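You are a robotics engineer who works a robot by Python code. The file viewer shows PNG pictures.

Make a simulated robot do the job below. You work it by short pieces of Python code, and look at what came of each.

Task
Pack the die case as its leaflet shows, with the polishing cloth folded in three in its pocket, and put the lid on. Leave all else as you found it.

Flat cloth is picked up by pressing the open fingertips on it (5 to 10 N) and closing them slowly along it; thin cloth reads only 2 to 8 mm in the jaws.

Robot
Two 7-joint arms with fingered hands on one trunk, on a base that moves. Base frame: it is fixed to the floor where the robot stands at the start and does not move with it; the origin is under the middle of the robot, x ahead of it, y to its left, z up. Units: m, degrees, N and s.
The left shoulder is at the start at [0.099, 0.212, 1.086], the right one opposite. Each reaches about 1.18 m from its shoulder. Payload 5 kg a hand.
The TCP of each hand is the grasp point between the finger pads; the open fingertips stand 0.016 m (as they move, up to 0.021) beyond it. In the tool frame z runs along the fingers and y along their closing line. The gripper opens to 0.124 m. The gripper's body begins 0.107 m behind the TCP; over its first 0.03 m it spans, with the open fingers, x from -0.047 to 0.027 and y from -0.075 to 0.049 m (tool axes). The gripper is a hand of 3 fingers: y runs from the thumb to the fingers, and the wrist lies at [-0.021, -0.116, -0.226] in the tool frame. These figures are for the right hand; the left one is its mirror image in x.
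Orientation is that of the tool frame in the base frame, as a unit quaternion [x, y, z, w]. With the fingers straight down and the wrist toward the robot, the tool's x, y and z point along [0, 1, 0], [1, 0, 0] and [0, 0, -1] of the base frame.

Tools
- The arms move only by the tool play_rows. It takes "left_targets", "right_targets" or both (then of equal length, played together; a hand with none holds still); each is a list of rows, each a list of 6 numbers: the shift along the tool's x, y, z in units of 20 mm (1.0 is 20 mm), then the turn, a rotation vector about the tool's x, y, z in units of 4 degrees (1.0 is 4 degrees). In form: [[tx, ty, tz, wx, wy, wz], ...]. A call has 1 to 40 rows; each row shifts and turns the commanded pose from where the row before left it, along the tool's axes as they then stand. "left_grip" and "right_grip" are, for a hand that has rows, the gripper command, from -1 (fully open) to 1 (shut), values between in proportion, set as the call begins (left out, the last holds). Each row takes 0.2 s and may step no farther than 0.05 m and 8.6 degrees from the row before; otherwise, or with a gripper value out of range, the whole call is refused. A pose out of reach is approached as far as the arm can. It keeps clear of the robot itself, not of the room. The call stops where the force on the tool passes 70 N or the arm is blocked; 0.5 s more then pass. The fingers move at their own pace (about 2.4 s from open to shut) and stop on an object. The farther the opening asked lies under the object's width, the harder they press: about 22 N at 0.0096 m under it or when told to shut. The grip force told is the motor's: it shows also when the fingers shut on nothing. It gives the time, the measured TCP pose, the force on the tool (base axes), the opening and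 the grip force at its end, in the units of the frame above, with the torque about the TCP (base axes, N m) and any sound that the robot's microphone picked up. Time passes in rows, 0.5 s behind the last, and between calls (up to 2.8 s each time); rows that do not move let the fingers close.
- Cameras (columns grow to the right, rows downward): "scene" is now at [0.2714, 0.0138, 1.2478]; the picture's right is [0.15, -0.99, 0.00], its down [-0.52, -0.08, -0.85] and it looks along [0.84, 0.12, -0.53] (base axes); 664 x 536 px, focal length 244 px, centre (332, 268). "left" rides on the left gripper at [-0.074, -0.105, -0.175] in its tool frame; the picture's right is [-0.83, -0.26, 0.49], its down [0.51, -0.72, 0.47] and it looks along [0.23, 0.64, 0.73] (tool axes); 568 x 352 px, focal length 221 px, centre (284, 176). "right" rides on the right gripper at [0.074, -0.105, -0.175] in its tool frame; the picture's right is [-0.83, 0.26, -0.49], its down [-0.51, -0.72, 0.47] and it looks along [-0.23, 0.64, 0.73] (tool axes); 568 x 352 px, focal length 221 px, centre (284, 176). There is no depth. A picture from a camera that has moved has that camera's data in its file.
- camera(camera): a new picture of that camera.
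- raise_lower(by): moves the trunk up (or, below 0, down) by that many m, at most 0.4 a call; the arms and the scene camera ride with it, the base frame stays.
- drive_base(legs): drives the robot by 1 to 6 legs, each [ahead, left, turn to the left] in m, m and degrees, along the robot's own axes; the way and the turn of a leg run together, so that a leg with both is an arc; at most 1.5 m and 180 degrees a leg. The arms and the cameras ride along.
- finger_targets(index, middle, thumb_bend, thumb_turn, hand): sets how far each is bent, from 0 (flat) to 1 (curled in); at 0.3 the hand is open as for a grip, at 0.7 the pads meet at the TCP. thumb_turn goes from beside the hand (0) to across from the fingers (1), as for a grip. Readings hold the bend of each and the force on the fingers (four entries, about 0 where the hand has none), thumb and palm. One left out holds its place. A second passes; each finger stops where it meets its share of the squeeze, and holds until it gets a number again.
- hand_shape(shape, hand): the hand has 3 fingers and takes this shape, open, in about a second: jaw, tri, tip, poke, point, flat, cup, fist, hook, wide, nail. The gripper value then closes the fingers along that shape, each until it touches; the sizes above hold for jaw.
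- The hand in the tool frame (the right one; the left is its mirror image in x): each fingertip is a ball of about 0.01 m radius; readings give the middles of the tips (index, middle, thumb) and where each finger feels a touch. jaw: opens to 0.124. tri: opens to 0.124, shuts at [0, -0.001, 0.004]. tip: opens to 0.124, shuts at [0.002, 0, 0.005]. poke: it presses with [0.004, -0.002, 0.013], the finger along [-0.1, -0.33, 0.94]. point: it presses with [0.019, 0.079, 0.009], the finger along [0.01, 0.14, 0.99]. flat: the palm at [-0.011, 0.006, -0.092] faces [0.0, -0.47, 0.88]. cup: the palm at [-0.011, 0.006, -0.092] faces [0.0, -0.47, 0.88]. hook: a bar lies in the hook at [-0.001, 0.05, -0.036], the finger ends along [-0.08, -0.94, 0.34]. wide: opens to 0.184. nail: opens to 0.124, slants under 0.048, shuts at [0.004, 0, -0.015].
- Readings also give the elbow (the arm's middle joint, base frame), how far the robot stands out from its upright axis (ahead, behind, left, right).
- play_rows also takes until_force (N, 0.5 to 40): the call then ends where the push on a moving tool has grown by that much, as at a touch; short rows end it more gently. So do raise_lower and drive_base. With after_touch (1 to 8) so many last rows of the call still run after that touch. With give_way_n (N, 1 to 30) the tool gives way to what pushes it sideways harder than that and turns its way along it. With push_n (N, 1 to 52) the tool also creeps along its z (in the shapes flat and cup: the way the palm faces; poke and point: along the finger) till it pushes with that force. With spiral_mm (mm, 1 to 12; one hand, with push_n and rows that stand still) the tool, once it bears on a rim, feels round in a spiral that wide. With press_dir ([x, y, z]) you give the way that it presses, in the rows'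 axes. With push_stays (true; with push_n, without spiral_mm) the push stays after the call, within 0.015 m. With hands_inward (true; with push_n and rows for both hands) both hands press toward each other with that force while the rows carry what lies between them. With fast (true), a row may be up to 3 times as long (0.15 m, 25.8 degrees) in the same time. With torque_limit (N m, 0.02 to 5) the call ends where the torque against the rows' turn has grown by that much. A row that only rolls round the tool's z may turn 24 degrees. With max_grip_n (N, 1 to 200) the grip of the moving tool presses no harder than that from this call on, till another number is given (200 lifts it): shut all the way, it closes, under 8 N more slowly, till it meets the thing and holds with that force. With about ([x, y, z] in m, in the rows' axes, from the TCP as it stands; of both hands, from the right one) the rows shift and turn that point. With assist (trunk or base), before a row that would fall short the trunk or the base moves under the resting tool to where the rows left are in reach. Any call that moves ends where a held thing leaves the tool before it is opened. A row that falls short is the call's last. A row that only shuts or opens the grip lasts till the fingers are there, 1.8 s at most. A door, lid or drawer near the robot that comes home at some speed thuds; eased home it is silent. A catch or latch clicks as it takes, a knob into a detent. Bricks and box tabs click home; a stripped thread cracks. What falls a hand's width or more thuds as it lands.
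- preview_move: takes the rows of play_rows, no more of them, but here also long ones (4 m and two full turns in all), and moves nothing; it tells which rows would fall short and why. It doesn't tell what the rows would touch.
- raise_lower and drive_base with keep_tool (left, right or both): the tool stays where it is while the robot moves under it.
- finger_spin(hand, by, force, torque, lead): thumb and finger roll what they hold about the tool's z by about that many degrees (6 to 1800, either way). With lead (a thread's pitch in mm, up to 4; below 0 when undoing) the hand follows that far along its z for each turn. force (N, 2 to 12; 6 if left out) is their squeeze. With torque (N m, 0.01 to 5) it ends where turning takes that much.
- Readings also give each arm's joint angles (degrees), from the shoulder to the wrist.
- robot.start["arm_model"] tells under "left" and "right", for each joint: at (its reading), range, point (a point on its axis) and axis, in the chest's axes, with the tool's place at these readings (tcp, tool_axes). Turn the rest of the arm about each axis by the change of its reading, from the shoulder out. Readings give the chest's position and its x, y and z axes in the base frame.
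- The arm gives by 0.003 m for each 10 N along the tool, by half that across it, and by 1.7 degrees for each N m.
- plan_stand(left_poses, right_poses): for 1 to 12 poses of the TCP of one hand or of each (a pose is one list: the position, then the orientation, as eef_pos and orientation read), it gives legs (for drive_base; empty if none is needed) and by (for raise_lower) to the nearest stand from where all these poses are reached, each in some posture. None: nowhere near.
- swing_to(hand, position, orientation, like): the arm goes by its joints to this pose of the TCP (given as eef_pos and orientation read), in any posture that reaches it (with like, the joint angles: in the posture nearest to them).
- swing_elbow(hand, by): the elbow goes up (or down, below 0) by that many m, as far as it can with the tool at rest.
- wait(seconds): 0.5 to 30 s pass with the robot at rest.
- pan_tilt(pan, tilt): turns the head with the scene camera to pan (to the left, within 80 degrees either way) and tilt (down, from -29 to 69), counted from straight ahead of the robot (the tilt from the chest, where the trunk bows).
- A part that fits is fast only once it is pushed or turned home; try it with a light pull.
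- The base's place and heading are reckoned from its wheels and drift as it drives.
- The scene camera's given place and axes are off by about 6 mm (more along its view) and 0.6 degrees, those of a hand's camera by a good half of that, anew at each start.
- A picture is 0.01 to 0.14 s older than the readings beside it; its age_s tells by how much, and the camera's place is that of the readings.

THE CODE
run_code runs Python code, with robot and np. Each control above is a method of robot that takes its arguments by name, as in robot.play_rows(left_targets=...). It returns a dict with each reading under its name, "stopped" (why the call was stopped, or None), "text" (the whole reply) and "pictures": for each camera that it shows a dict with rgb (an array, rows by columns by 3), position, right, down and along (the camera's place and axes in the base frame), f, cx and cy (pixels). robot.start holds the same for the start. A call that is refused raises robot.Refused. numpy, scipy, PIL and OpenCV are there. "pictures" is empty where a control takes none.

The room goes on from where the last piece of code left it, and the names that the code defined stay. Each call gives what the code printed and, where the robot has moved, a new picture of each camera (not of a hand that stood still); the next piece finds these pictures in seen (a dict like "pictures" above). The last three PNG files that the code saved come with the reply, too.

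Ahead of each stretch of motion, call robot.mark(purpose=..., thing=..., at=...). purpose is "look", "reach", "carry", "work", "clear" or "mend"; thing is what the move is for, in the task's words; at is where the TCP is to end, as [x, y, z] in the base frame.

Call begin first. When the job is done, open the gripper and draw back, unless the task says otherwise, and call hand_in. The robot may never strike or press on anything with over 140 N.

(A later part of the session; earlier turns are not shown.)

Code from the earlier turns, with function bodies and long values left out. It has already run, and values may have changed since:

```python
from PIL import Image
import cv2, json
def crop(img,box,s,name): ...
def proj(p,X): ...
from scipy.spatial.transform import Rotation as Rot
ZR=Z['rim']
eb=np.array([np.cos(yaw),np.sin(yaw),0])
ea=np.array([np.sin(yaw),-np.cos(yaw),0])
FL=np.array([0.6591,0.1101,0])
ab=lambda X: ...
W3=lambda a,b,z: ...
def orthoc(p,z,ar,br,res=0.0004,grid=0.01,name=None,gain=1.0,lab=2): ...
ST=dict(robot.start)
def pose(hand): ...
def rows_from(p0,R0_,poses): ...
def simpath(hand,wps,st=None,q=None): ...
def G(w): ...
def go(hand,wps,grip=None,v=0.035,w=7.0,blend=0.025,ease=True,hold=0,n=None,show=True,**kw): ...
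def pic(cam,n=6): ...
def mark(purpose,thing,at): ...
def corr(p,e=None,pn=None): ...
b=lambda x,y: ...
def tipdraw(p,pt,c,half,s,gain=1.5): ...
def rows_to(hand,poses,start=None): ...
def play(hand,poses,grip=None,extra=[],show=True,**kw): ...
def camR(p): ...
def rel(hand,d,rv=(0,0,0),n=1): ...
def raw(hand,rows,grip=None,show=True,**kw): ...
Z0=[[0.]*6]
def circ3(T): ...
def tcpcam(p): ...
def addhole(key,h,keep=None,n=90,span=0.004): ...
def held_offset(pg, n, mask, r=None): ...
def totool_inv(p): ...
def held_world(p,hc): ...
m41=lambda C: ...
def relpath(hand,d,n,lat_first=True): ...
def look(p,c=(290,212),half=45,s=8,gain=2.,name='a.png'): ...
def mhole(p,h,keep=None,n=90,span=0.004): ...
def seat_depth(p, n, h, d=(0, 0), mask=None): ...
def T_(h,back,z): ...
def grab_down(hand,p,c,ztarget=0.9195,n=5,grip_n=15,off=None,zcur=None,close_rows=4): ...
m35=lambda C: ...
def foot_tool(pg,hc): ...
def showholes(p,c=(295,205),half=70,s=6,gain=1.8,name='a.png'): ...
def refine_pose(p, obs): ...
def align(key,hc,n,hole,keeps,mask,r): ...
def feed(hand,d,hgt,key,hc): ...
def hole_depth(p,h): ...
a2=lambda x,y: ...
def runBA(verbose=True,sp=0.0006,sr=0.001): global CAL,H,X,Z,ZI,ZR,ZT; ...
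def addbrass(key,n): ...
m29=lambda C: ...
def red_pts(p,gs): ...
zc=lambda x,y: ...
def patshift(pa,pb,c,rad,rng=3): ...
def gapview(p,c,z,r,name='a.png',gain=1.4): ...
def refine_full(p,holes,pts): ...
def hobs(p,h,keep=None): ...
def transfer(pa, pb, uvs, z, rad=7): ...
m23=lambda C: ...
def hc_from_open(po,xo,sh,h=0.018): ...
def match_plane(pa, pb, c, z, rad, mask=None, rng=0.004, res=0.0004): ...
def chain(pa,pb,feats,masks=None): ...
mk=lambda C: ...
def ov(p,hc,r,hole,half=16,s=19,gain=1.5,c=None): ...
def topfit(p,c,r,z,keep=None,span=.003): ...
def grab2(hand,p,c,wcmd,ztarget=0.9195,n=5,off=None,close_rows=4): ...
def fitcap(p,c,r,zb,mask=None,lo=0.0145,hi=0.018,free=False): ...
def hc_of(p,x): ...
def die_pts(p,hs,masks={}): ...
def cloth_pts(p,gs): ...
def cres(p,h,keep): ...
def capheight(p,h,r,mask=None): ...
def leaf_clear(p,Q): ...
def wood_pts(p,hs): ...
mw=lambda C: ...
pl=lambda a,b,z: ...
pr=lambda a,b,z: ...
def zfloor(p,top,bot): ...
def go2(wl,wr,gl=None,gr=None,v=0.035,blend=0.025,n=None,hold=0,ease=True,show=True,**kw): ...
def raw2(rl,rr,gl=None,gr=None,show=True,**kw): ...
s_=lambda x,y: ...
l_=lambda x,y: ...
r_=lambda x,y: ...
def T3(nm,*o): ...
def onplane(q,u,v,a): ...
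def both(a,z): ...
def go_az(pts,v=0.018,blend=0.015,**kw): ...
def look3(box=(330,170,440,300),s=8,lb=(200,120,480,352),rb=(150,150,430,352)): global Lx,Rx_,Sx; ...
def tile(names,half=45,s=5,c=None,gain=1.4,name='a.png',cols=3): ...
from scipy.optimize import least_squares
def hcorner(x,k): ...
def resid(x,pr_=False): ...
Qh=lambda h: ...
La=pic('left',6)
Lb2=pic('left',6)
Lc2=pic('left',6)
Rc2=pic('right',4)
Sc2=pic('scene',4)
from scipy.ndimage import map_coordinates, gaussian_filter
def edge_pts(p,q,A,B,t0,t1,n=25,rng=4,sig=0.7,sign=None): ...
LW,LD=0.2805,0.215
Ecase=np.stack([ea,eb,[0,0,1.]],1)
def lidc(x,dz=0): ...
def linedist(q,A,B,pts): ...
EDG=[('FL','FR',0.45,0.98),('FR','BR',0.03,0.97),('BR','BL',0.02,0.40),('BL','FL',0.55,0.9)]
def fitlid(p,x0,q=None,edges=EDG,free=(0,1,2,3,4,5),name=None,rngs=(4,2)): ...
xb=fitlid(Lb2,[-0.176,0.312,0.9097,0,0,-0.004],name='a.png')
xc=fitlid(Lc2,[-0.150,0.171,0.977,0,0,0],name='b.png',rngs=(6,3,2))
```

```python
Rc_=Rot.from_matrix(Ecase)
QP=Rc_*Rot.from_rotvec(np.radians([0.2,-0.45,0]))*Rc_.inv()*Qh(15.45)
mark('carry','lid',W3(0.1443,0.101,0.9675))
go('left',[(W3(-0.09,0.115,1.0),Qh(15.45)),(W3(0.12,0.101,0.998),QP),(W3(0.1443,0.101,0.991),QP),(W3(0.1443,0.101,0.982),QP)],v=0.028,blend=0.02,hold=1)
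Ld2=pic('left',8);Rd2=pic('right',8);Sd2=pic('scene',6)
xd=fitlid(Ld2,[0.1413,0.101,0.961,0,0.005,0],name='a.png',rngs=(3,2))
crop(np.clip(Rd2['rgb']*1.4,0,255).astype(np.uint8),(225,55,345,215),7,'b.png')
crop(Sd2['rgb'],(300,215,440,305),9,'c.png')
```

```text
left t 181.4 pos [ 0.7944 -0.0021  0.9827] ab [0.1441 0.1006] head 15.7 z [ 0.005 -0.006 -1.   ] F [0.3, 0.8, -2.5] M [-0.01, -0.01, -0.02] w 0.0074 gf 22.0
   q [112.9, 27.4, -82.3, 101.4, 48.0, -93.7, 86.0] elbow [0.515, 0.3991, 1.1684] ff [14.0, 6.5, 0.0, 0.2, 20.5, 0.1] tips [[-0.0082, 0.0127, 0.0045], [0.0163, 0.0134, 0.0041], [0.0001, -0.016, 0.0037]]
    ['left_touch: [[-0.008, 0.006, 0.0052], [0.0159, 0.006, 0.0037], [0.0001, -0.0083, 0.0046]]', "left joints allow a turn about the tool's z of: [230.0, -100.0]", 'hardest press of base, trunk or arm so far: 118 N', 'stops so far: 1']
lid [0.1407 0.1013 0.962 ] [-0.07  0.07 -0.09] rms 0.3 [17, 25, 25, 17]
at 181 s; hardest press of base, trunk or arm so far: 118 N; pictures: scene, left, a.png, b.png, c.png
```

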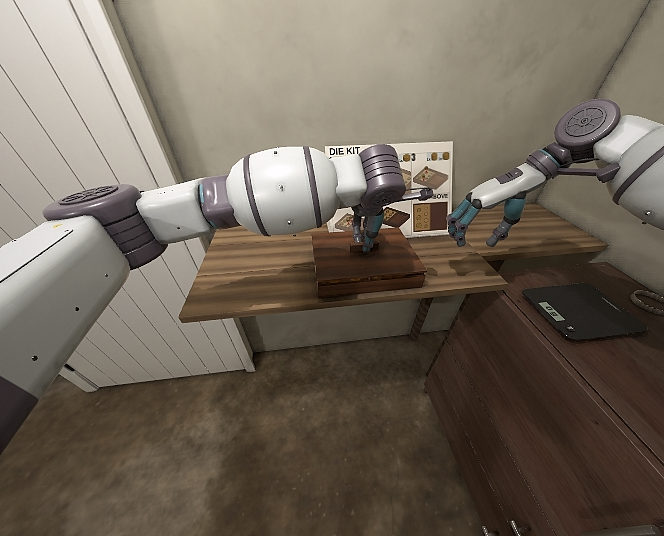

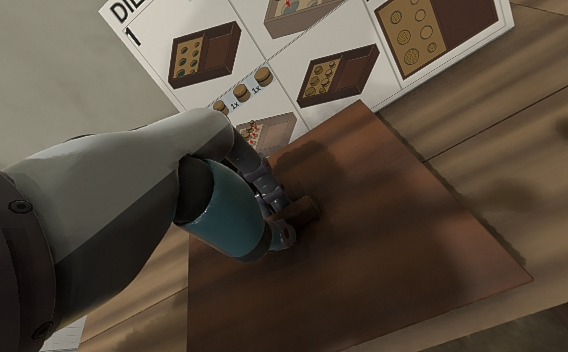

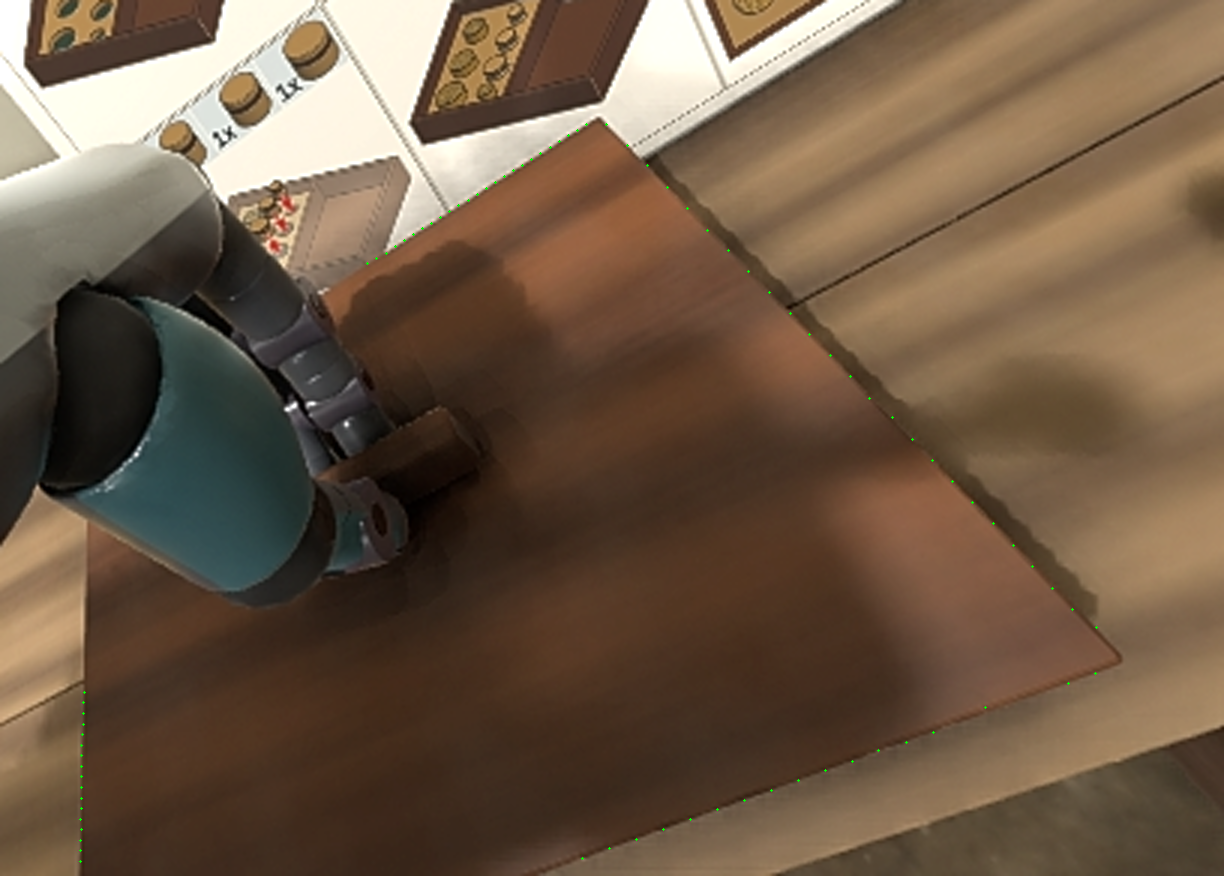

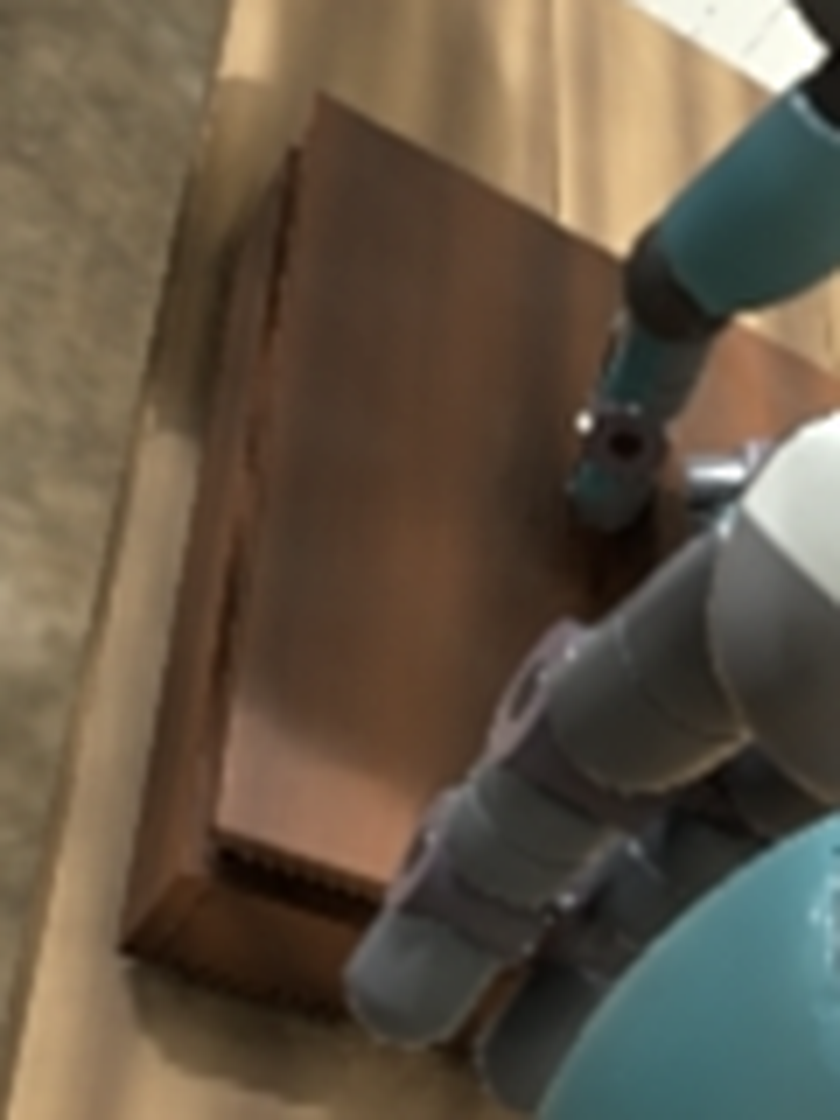

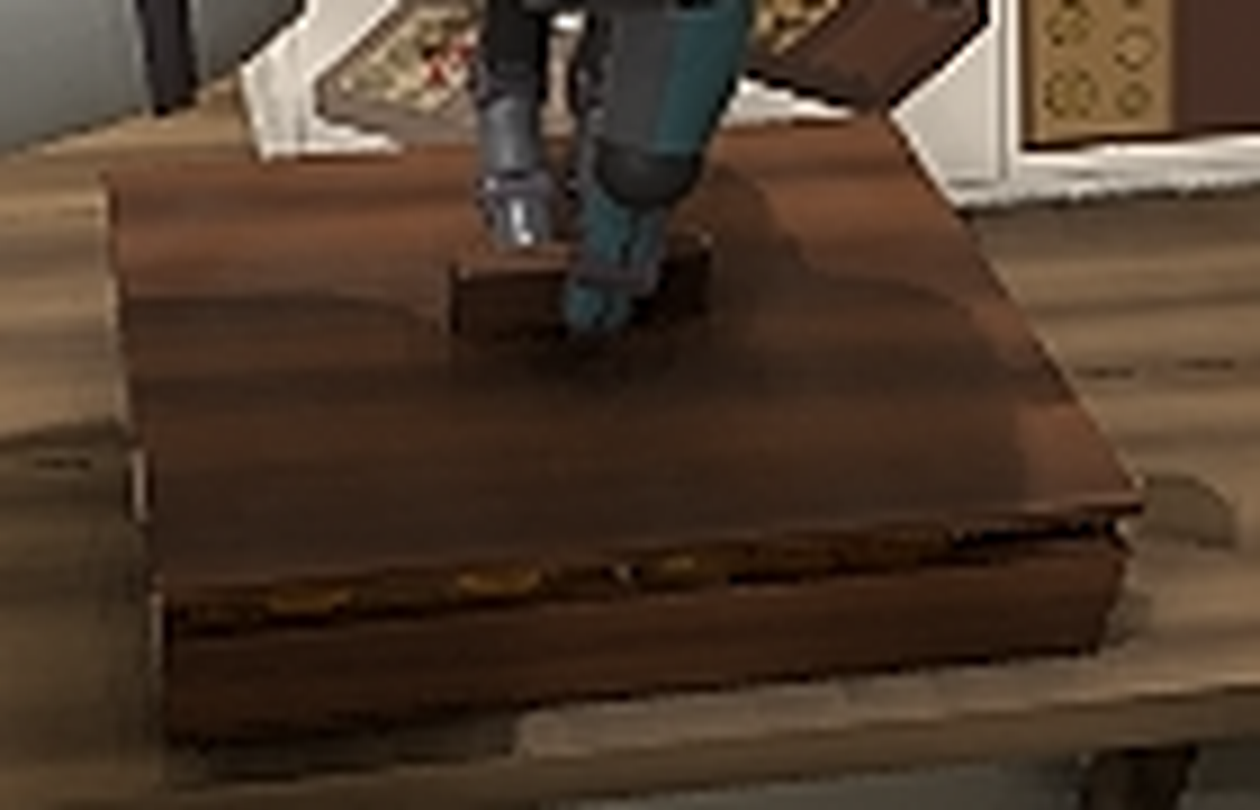

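```python
p0,Q0=pose('left')
d=0.0005*ea-0.0002*eb
rows=rows_from(p0,Q0,[(p0+d*min(1,(i+1)/2)+[0,0,-z],Q0) for i,z in enumerate([0.003,0.006,0.0085,0.0105,0.012,0.0135,0.015,0.0165,0.018,0.0195,0.021])])
mark('work','lid',W3(0.1443,0.101,0.9665))
r=raw('left',rows,until_force=7)
Le2=pic('left',8);Re2=pic('right',8);Se2=pic('scene',8)
xe=fitlid(Le2,list(xd[:2])+[pose('left')[0][2]-0.021,0,0,0],rngs=(3,2))
crop(np.clip(Re2['rgb']*1.4,0,255).astype(np.uint8),(225,55,345,215),7,'b.png')
crop(np.clip(Se2['rgb']*1.4,0,255).astype(np.uint8),(300,215,440,305),9,'c.png')
```

```text
STOPPED: stopped in row 9 (left hand): the force on the tool changed by as much as was asked; the commanded pose now lies on the row's line, as far along as the tool got
left t 183.8 pos [ 0.7941 -0.0024  0.9703] ab [0.1443 0.1003] head 15.5 z [ 0.006 -0.005 -1.   ] F [0.6, 1.1, -2.4] M [-0.03, -0.04, 0.03] w 0.0076 gf 21.8
   q [111.9, 27.3, -82.6, 101.4, 46.9, -93.3, 86.3] elbow [0.5148, 0.3997, 1.1586] ff [14.5, 6.7, 0.0, 0.1, 21.1, 0.0] tips [[-0.0082, 0.0127, 0.0045], [0.0157, 0.014, 0.0039], [-0.0003, -0.0156, 0.0045]]
    ['left_touch: [[-0.0079, 0.006, 0.0053], [0.0163, 0.0057, 0.0044], [0.0002, -0.0079, 0.0044]]', "left joints allow a turn about the tool's z of: [230.0, -100.0]", 'hardest press of base, trunk or arm so far: 118 N', 'stops so far: 1', "stopped in row 9 (left hand): the force on the tool changed by as much as was asked; the commanded pose now lies on the row's line, as far along as the tool got"]
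lid [0.1421 0.1018 0.9485] [ 0.17 -0.08 -0.04] rms 0.35 [17, 25, 25, 17]
at 184 s; hardest press of base, trunk or arm so far: 118 N; pictures: scene, left, b.png, c.png
```

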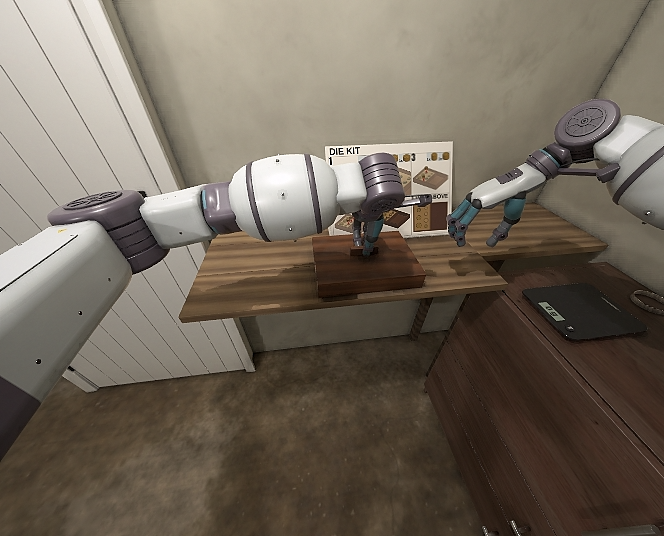

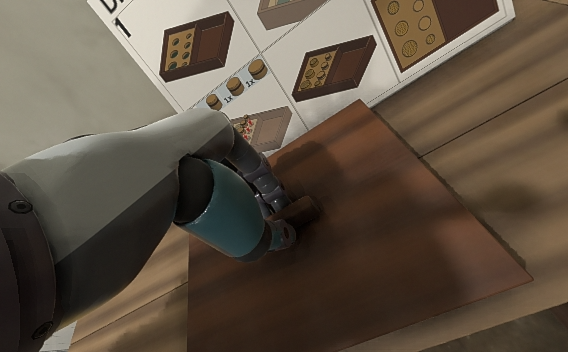

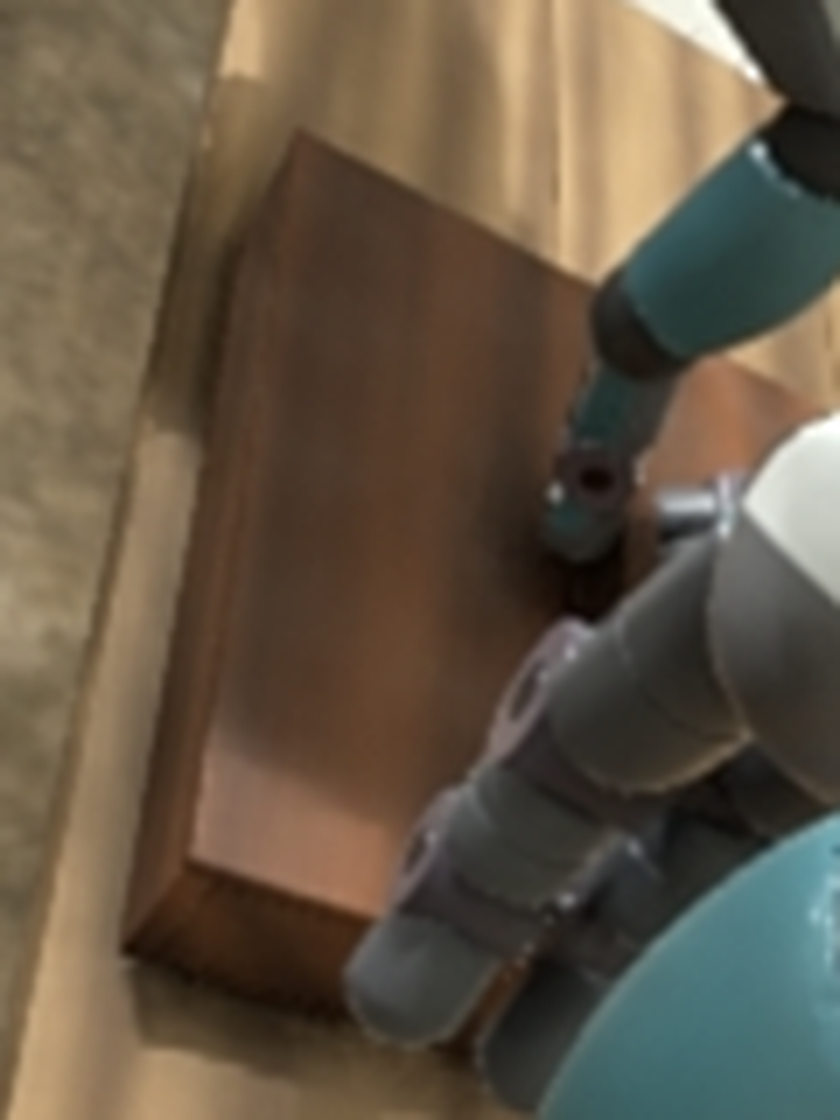

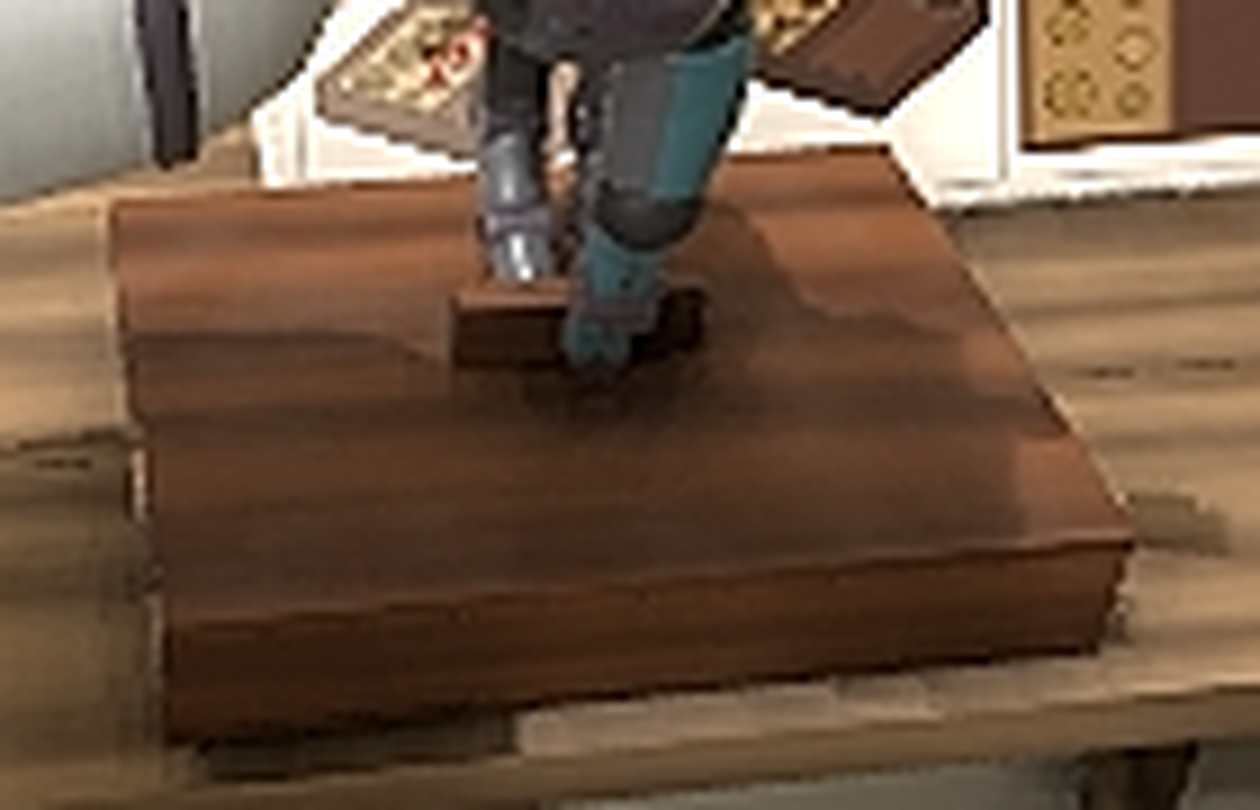

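```python
r=raw('left',Z0*5,push_n=9)
Lf2=pic('left',8);Rf2=pic('right',8);Sf2=pic('scene',8)
xf=fitlid(Lf2,list(xe[:2])+[pose('left')[0][2]-0.021,0,0,0],rngs=(3,2))
crop(np.clip(Rf2['rgb']*1.6,0,255).astype(np.uint8),(235,130,305,210),14,'b.png')
crop(np.clip(Sf2['rgb']*1.6,0,255).astype(np.uint8),(300,215,440,305),9,'c.png')
```

```text
left t 184.9 pos [ 0.794  -0.0027  0.9701] ab [0.1446 0.1001] head 15.5 z [ 0.008 -0.006 -1.   ] F [0.8, -0.1, 5.9] M [0.07, -0.07, 0.04] w 0.0068 gf 22.0
   q [111.8, 27.2, -82.5, 101.4, 46.7, -93.3, 86.3] elbow [0.5144, 0.3964, 1.1572] ff [15.3, 7.4, 0.0, 0.0, 22.3, 0.1] tips [[-0.0082, 0.0127, 0.0045], [0.0155, 0.0141, 0.0049], [-0.0003, -0.0156, 0.0045]]
    ['left_mean force: [0.19, -0.62, 3.78]', 'left_touch: [[-0.0085, 0.0055, 0.0046], [0.0161, 0.0072, 0.0046], [-0.0004, -0.0078, 0.0035]]', 'right_mean force: [-0.2, 0.1, -0.1]', "left joints allow a turn about the tool's z of: [230.0, -100.0]", 'hardest press of base, trunk or arm so far: 118 N', 'stops so far: 1']
lid [0.1424 0.1018 0.9482] [0.53 0.25 0.09] rms 0.45 [20, 25, 25, 17]
at 185 s; hardest press of base, trunk or arm so far: 118 N; pictures: scene, b.png, c.png
```

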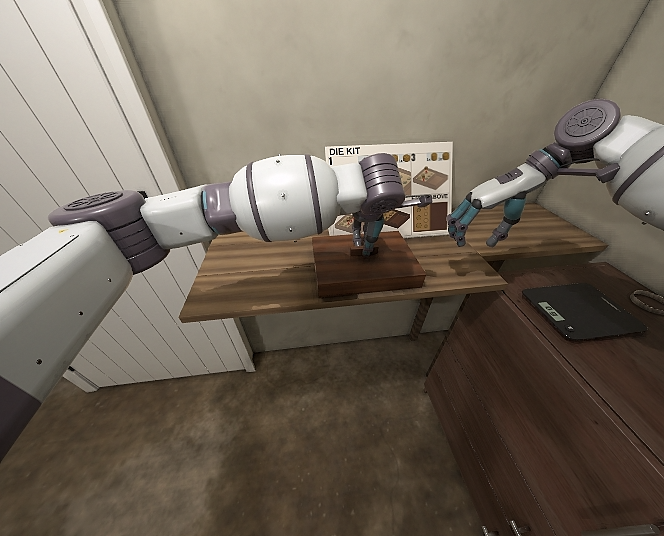

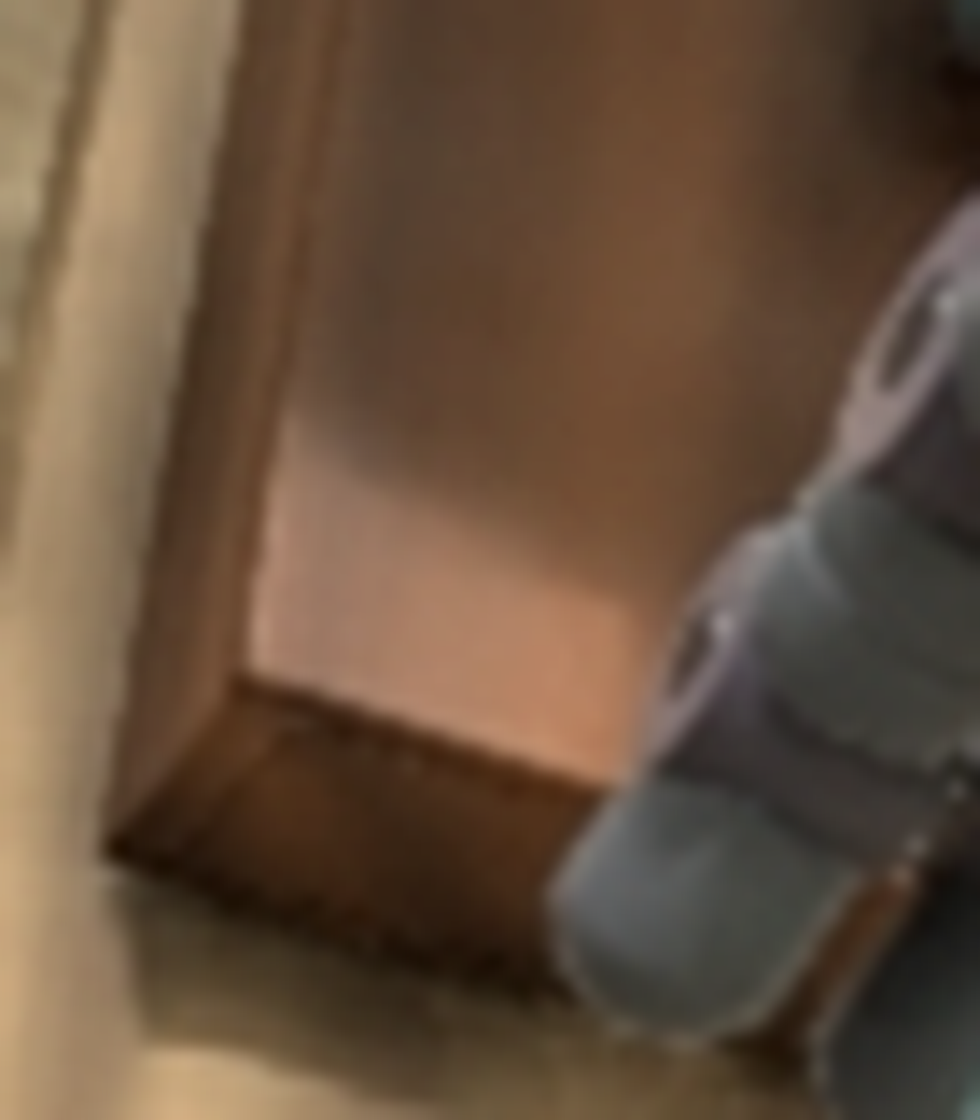

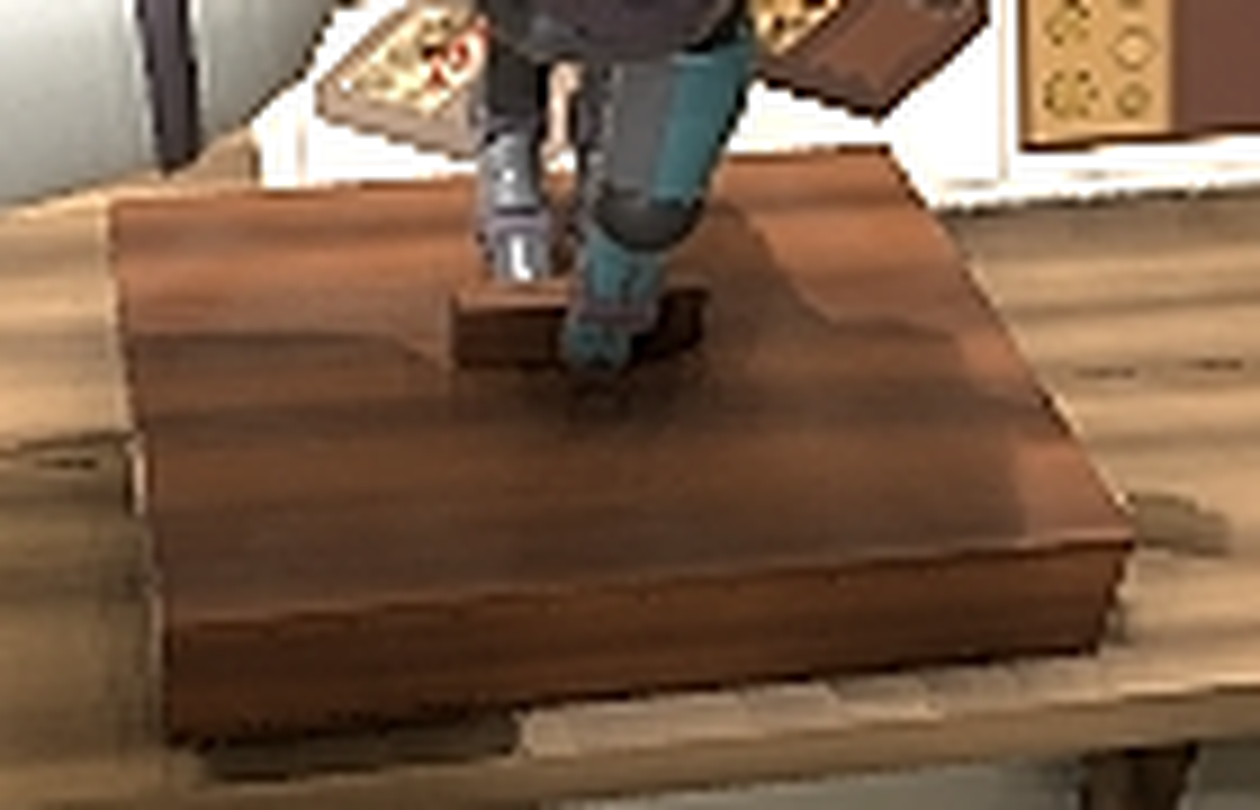

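```python
def side(p,face,val,rng,zr=(0.895,0.975),res=0.0002,gain=1.8):
    q=corr(p);U=np.arange(rng[0],rng[1],0.0005);Zs=np.arange(zr[1],zr[0],-res)
    Zg,Ug=np.meshgrid(Zs,U,indexing='ij')
    A,B=(np.full_like(Ug,val),Ug) if face=='a' else (Ug,np.full_like(Ug,val))
    W=FL+A[...,None]*ea+B[...,None]*eb+Zg[...,None]*np.array([0,0,1.])
    uv=proj(q,W)-.5
    im=cv2.remap(p['rgb'].astype(np.float32),uv[...,0].astype(np.float32),uv[...,1].astype(np.float32),cv2.INTER_CUBIC)
    return Zs,np.clip(im*gain,0,255)
def sheet(items,name):
    ims=[]
    for lab,(Zs,im) in items:
        av=np.repeat(im.mean(1,keepdims=True),70,1)
        a=np.hstack([cv2.resize(im,(150,im.shape[0])),av,np.zeros((im.shape[0],40,3))]).astype(np.uint8).copy()
        a=cv2.resize(a,None,fx=1,fy=2)
        for z in np.arange(0.89,0.99,0.005):
            if Zs[-1]<z<Zs[0]:
                r=int((Zs[0]-z)/(Zs[0]-Zs[1])*2);cv2.line(a,(212,r),(224,r),(0,255,255),1);cv2.putText(a,'%d'%round(z*1000),(225,r+4),0,0.4,(255,255,255))
        cv2.putText(a,lab,(2,14),0,0.5,(0,255,0));ims.append(a)
    Image.fromarray(np.hstack(ims)).save(name)
sheet([(n,side(globals()[n],'a',0.2812,(0.002,0.034))) for n in ['Rc2','Rd2','Re2','Rf2']],'a.png')
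sheet([(n,side(globals()[n],'b',-0.006,(0.02,0.26))) for n in ['Sc2','Sd2','Se2','Sf2']],'b.png')
sheet([(n,side(globals()[n],'b',0.2055,r_,zr=(0.89,0.93),res=0.0001)) for n,r_ in [('S6',(-0.16,-0.05)),('S0',(-0.3,-0.05)),('R5p',(-0.16,-0.05)),('L0',(-0.17,-0.05)),('L5p',(-0.2,-0.05))]],'c.png')
```

```text
at 185 s; hardest press of base, trunk or arm so far: 118 N; pictures: a.png, b.png, c.png
```

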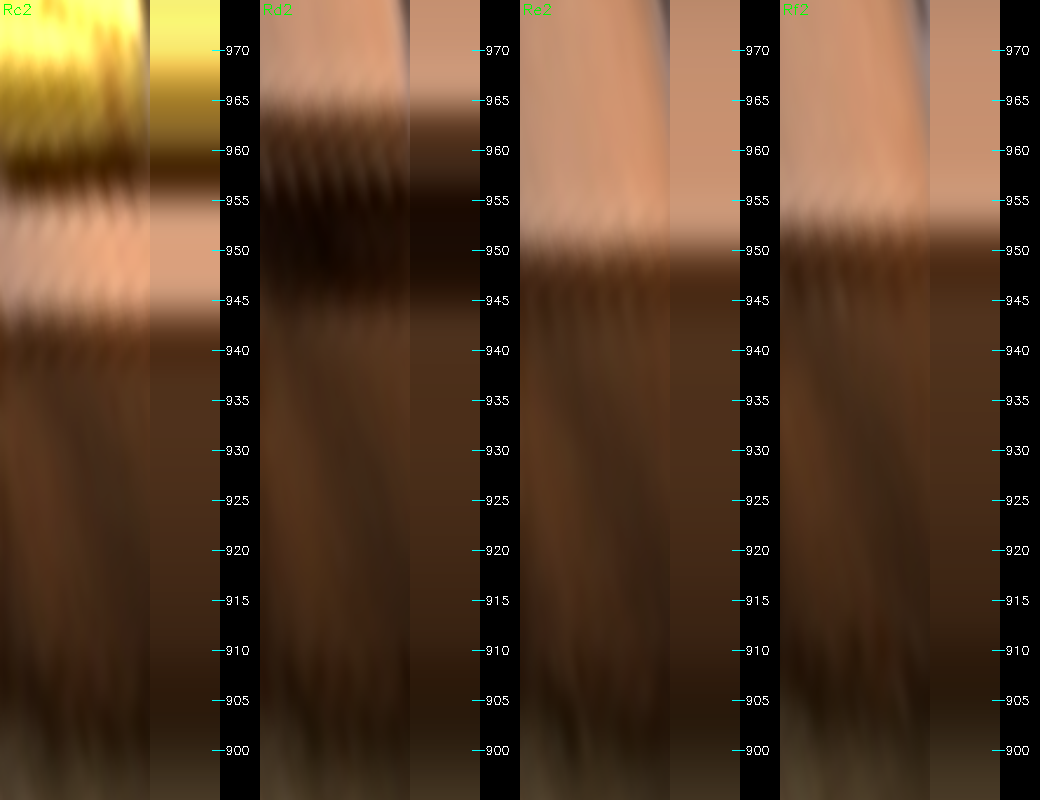

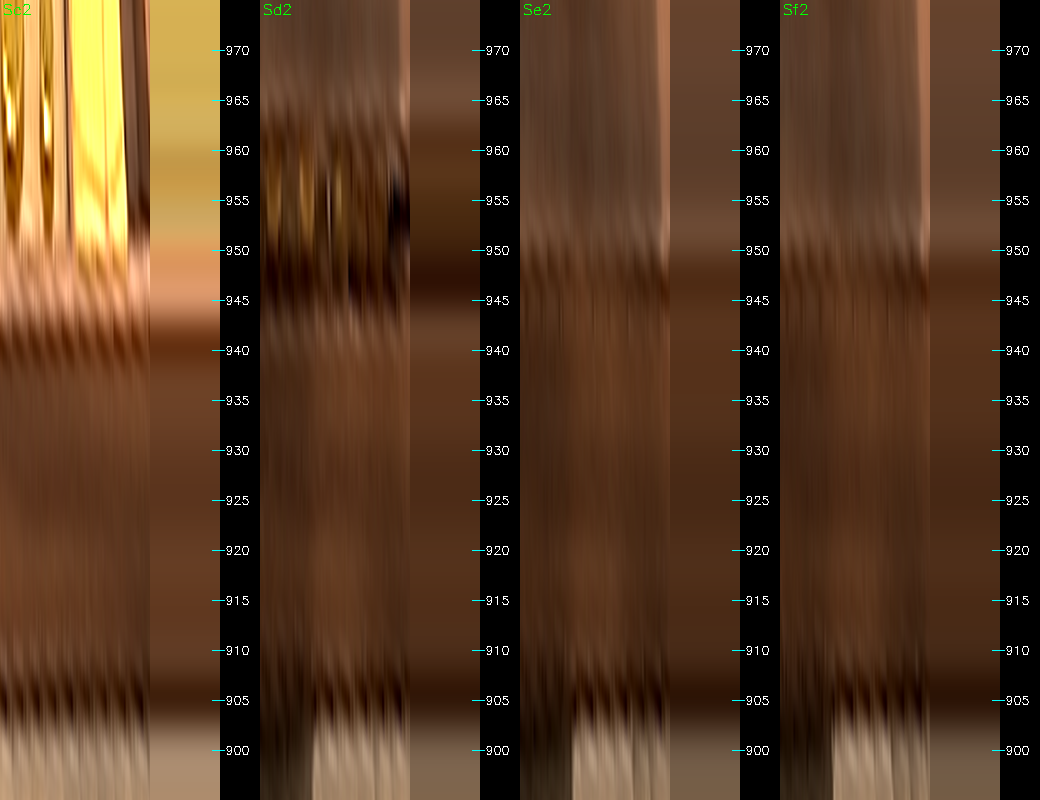

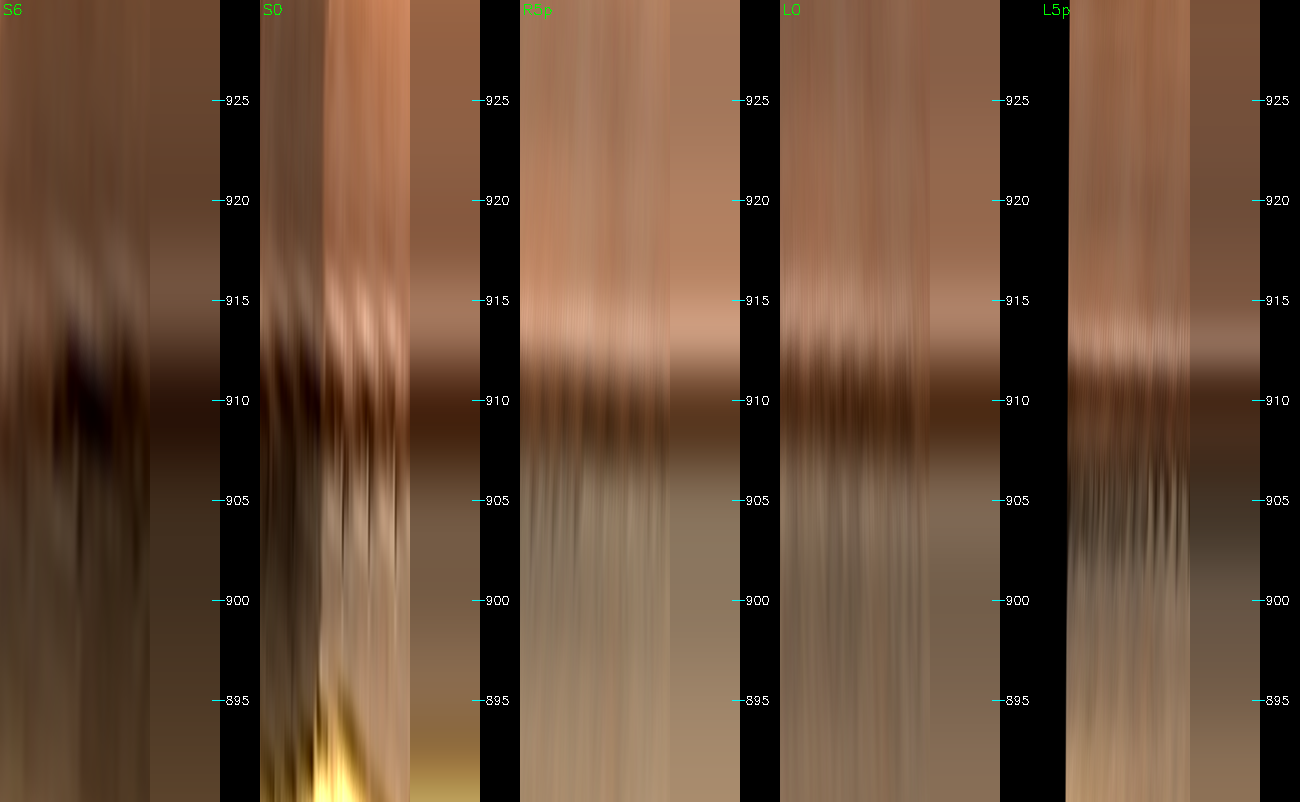

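```python
p0,Q0=pose('left')
endL=W3(-0.04,0.01,1.10)
wl=[(p0+[0,0,0.045],Q0),(W3(0.09,0.07,1.07),Qh(12)),(endL,Qh(5))]
wr=[(W3(0.405,-0.04,1.09),Qh(90))]
simpath('left',wl);simpath('right',wr)
mark('clear','lid',endL)
raw('left',Z0*2,grip=G(0.04),show=False)
print(ST['left_gripper_width'],ST['left_finger forces'])
assert ST['left_gripper_width']>0.025
go2(wl,wr,gl=-1,gr=-1,v=0.03,blend=0.03)
Sg2=pic('scene',10);Lg2=pic('left',6);Rg2=pic('right',6)
crop(np.clip(Sg2['rgb']*1.3,0,255).astype(np.uint8),(300,215,440,305),9,'a.png')
i1=orthoc(Sc2,ZR,(-0.02,0.30),(-0.03,0.23),res=0.0005,gain=1.4);i2=orthoc(Sg2,ZR+0.006,(-0.02,0.30),(-0.03,0.23),res=0.0005,gain=1.4)
i3=orthoc(Lg2,ZR+0.006,(-0.02,0.30),(-0.03,0.23),res=0.0005,gain=1.4);i4=orthoc(Rg2,ZR+0.006,(-0.02,0.30),(-0.03,0.23),res=0.0005,gain=1.4)
Image.fromarray(np.vstack([np.hstack([i1,i2]),np.hstack([i3,i4])])).save('b.png')
```

```text
left [ 0.794 -0.003  1.015] [115.  27. -80. 101.  50. -96.  85.] 0.0 elbow [0.518 0.398 1.179] ab [-0.3152 -0.0596]
left [0.75  0.042 1.07 ] [118.  34. -77. 110.  55. -98.  81.] 0.0001 elbow [0.494 0.449 1.205] ab [-0.3711 -0.0694]
left [0.658 0.151 1.1  ] [118.  52. -72. 126.  63. -96.  74.] 0.0 elbow [0.4   0.567 1.213] ab [-0.5094 -0.1289]
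right [ 0.728 -0.291  1.09 ] [117.  57. -74.  89. 120. -84. -57.] 0.0 elbow [ 0.364 -0.596  1.207] ab [ 0.6022 -0.4723]
0.0408 [0.0, 0.0, 0.1, 0.0, 0.0, 0.0]
left t 190.4 pos [0.658  0.1518 1.0951] ab [-0.0405  0.01  ] head 4.5 z [ 0.004  0.002 -1.   ] F [-0.2, -0.1, 0.4] M [0.0, -0.05, -0.01] w 0.1204 gf 0.0
   q [117.3, 52.2, -72.2, 126.7, 62.1, -95.0, 73.7] elbow [0.3977, 0.5696, 1.2106] ff [0.0, 0.0, 0.0, 0.0, 0.0, 0.1] tips [[-0.0079, 0.0715, 0.0035], [0.016, 0.0707, 0.0044], [0.0002, -0.073, 0.0019]]
    ["left joints allow a turn about the tool's z of: [240.0, -120.0]", "right joints allow a turn about the tool's z of: [220.0, -120.0]", 'hardest press of base, trunk or arm so far: 118 N', 'stops so far: 1']
right t 190.4 pos [ 0.7296 -0.2902  1.0906] ab [ 0.4046 -0.0383] head 90.0 z [-0.002  0.002 -1.   ] F [-0.3, -0.8, -0.2] M [0.01, 0.02, 0.01] w 0.118 gf 0.0
   q [116.2, 57.1, -72.5, 88.6, 119.2, -84.6, -56.3] elbow [0.3654, -0.5974, 1.2051] ff [0.0, 0.0, 0.1, 0.0, 0.0, 0.0] tips [[0.0088, 0.0725, 0.0045], [-0.0162, 0.0712, 0.0044], [-0.0001, -0.0721, 0.0017]]
    ['']
at 194 s; hardest press of base, trunk or arm so far: 118 N; pictures: scene, right, left, a.png, b.png
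```

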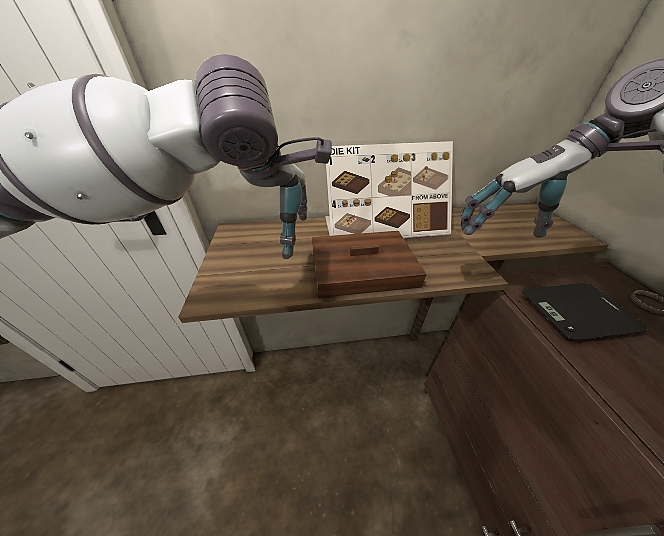

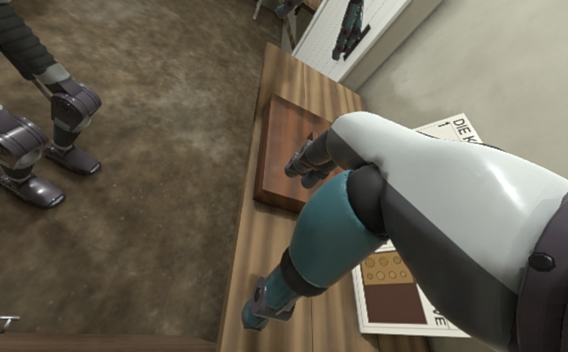

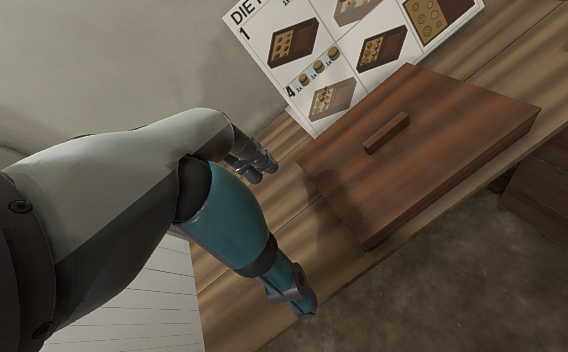

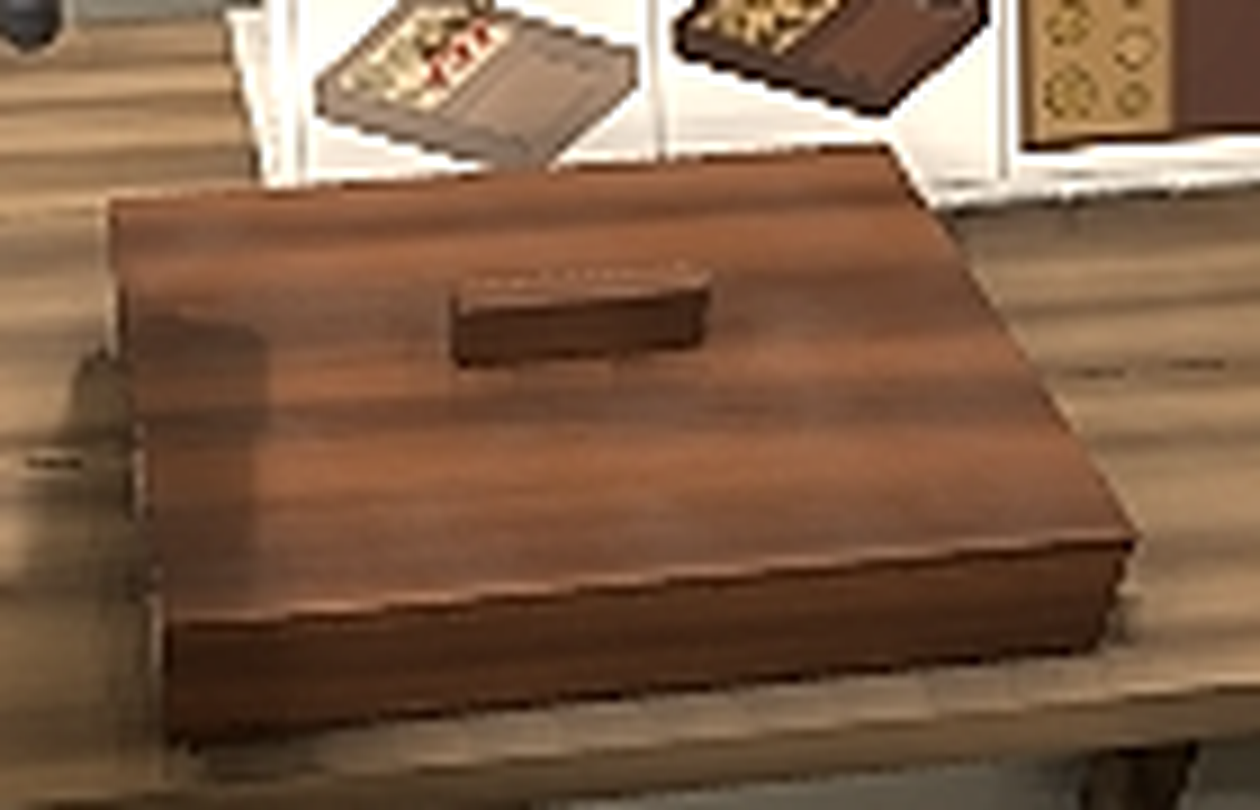

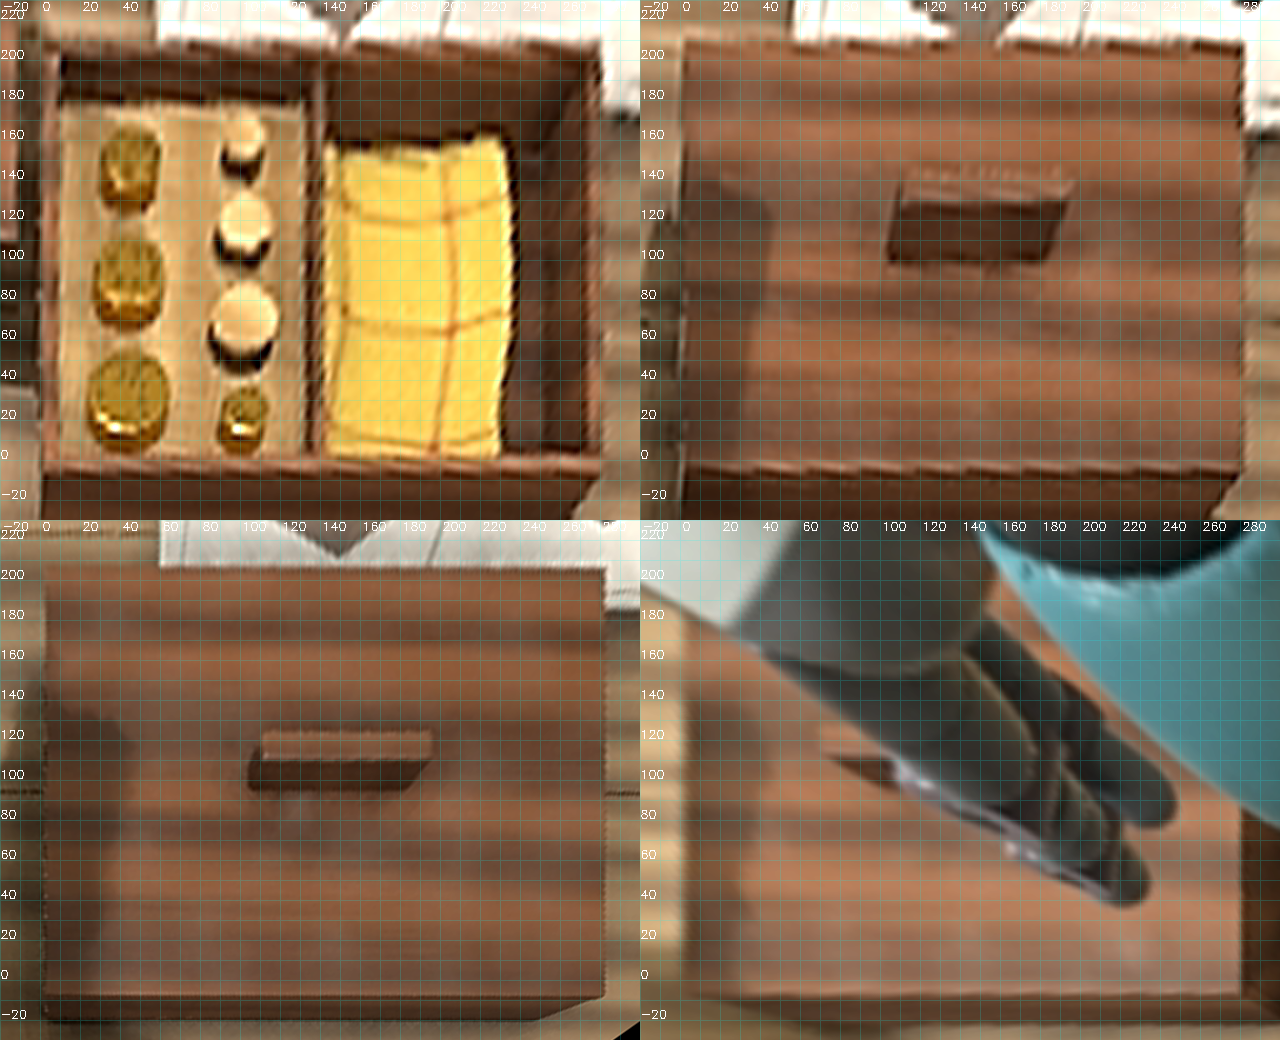

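Request:
hand_in()

```text
Handed in.
```

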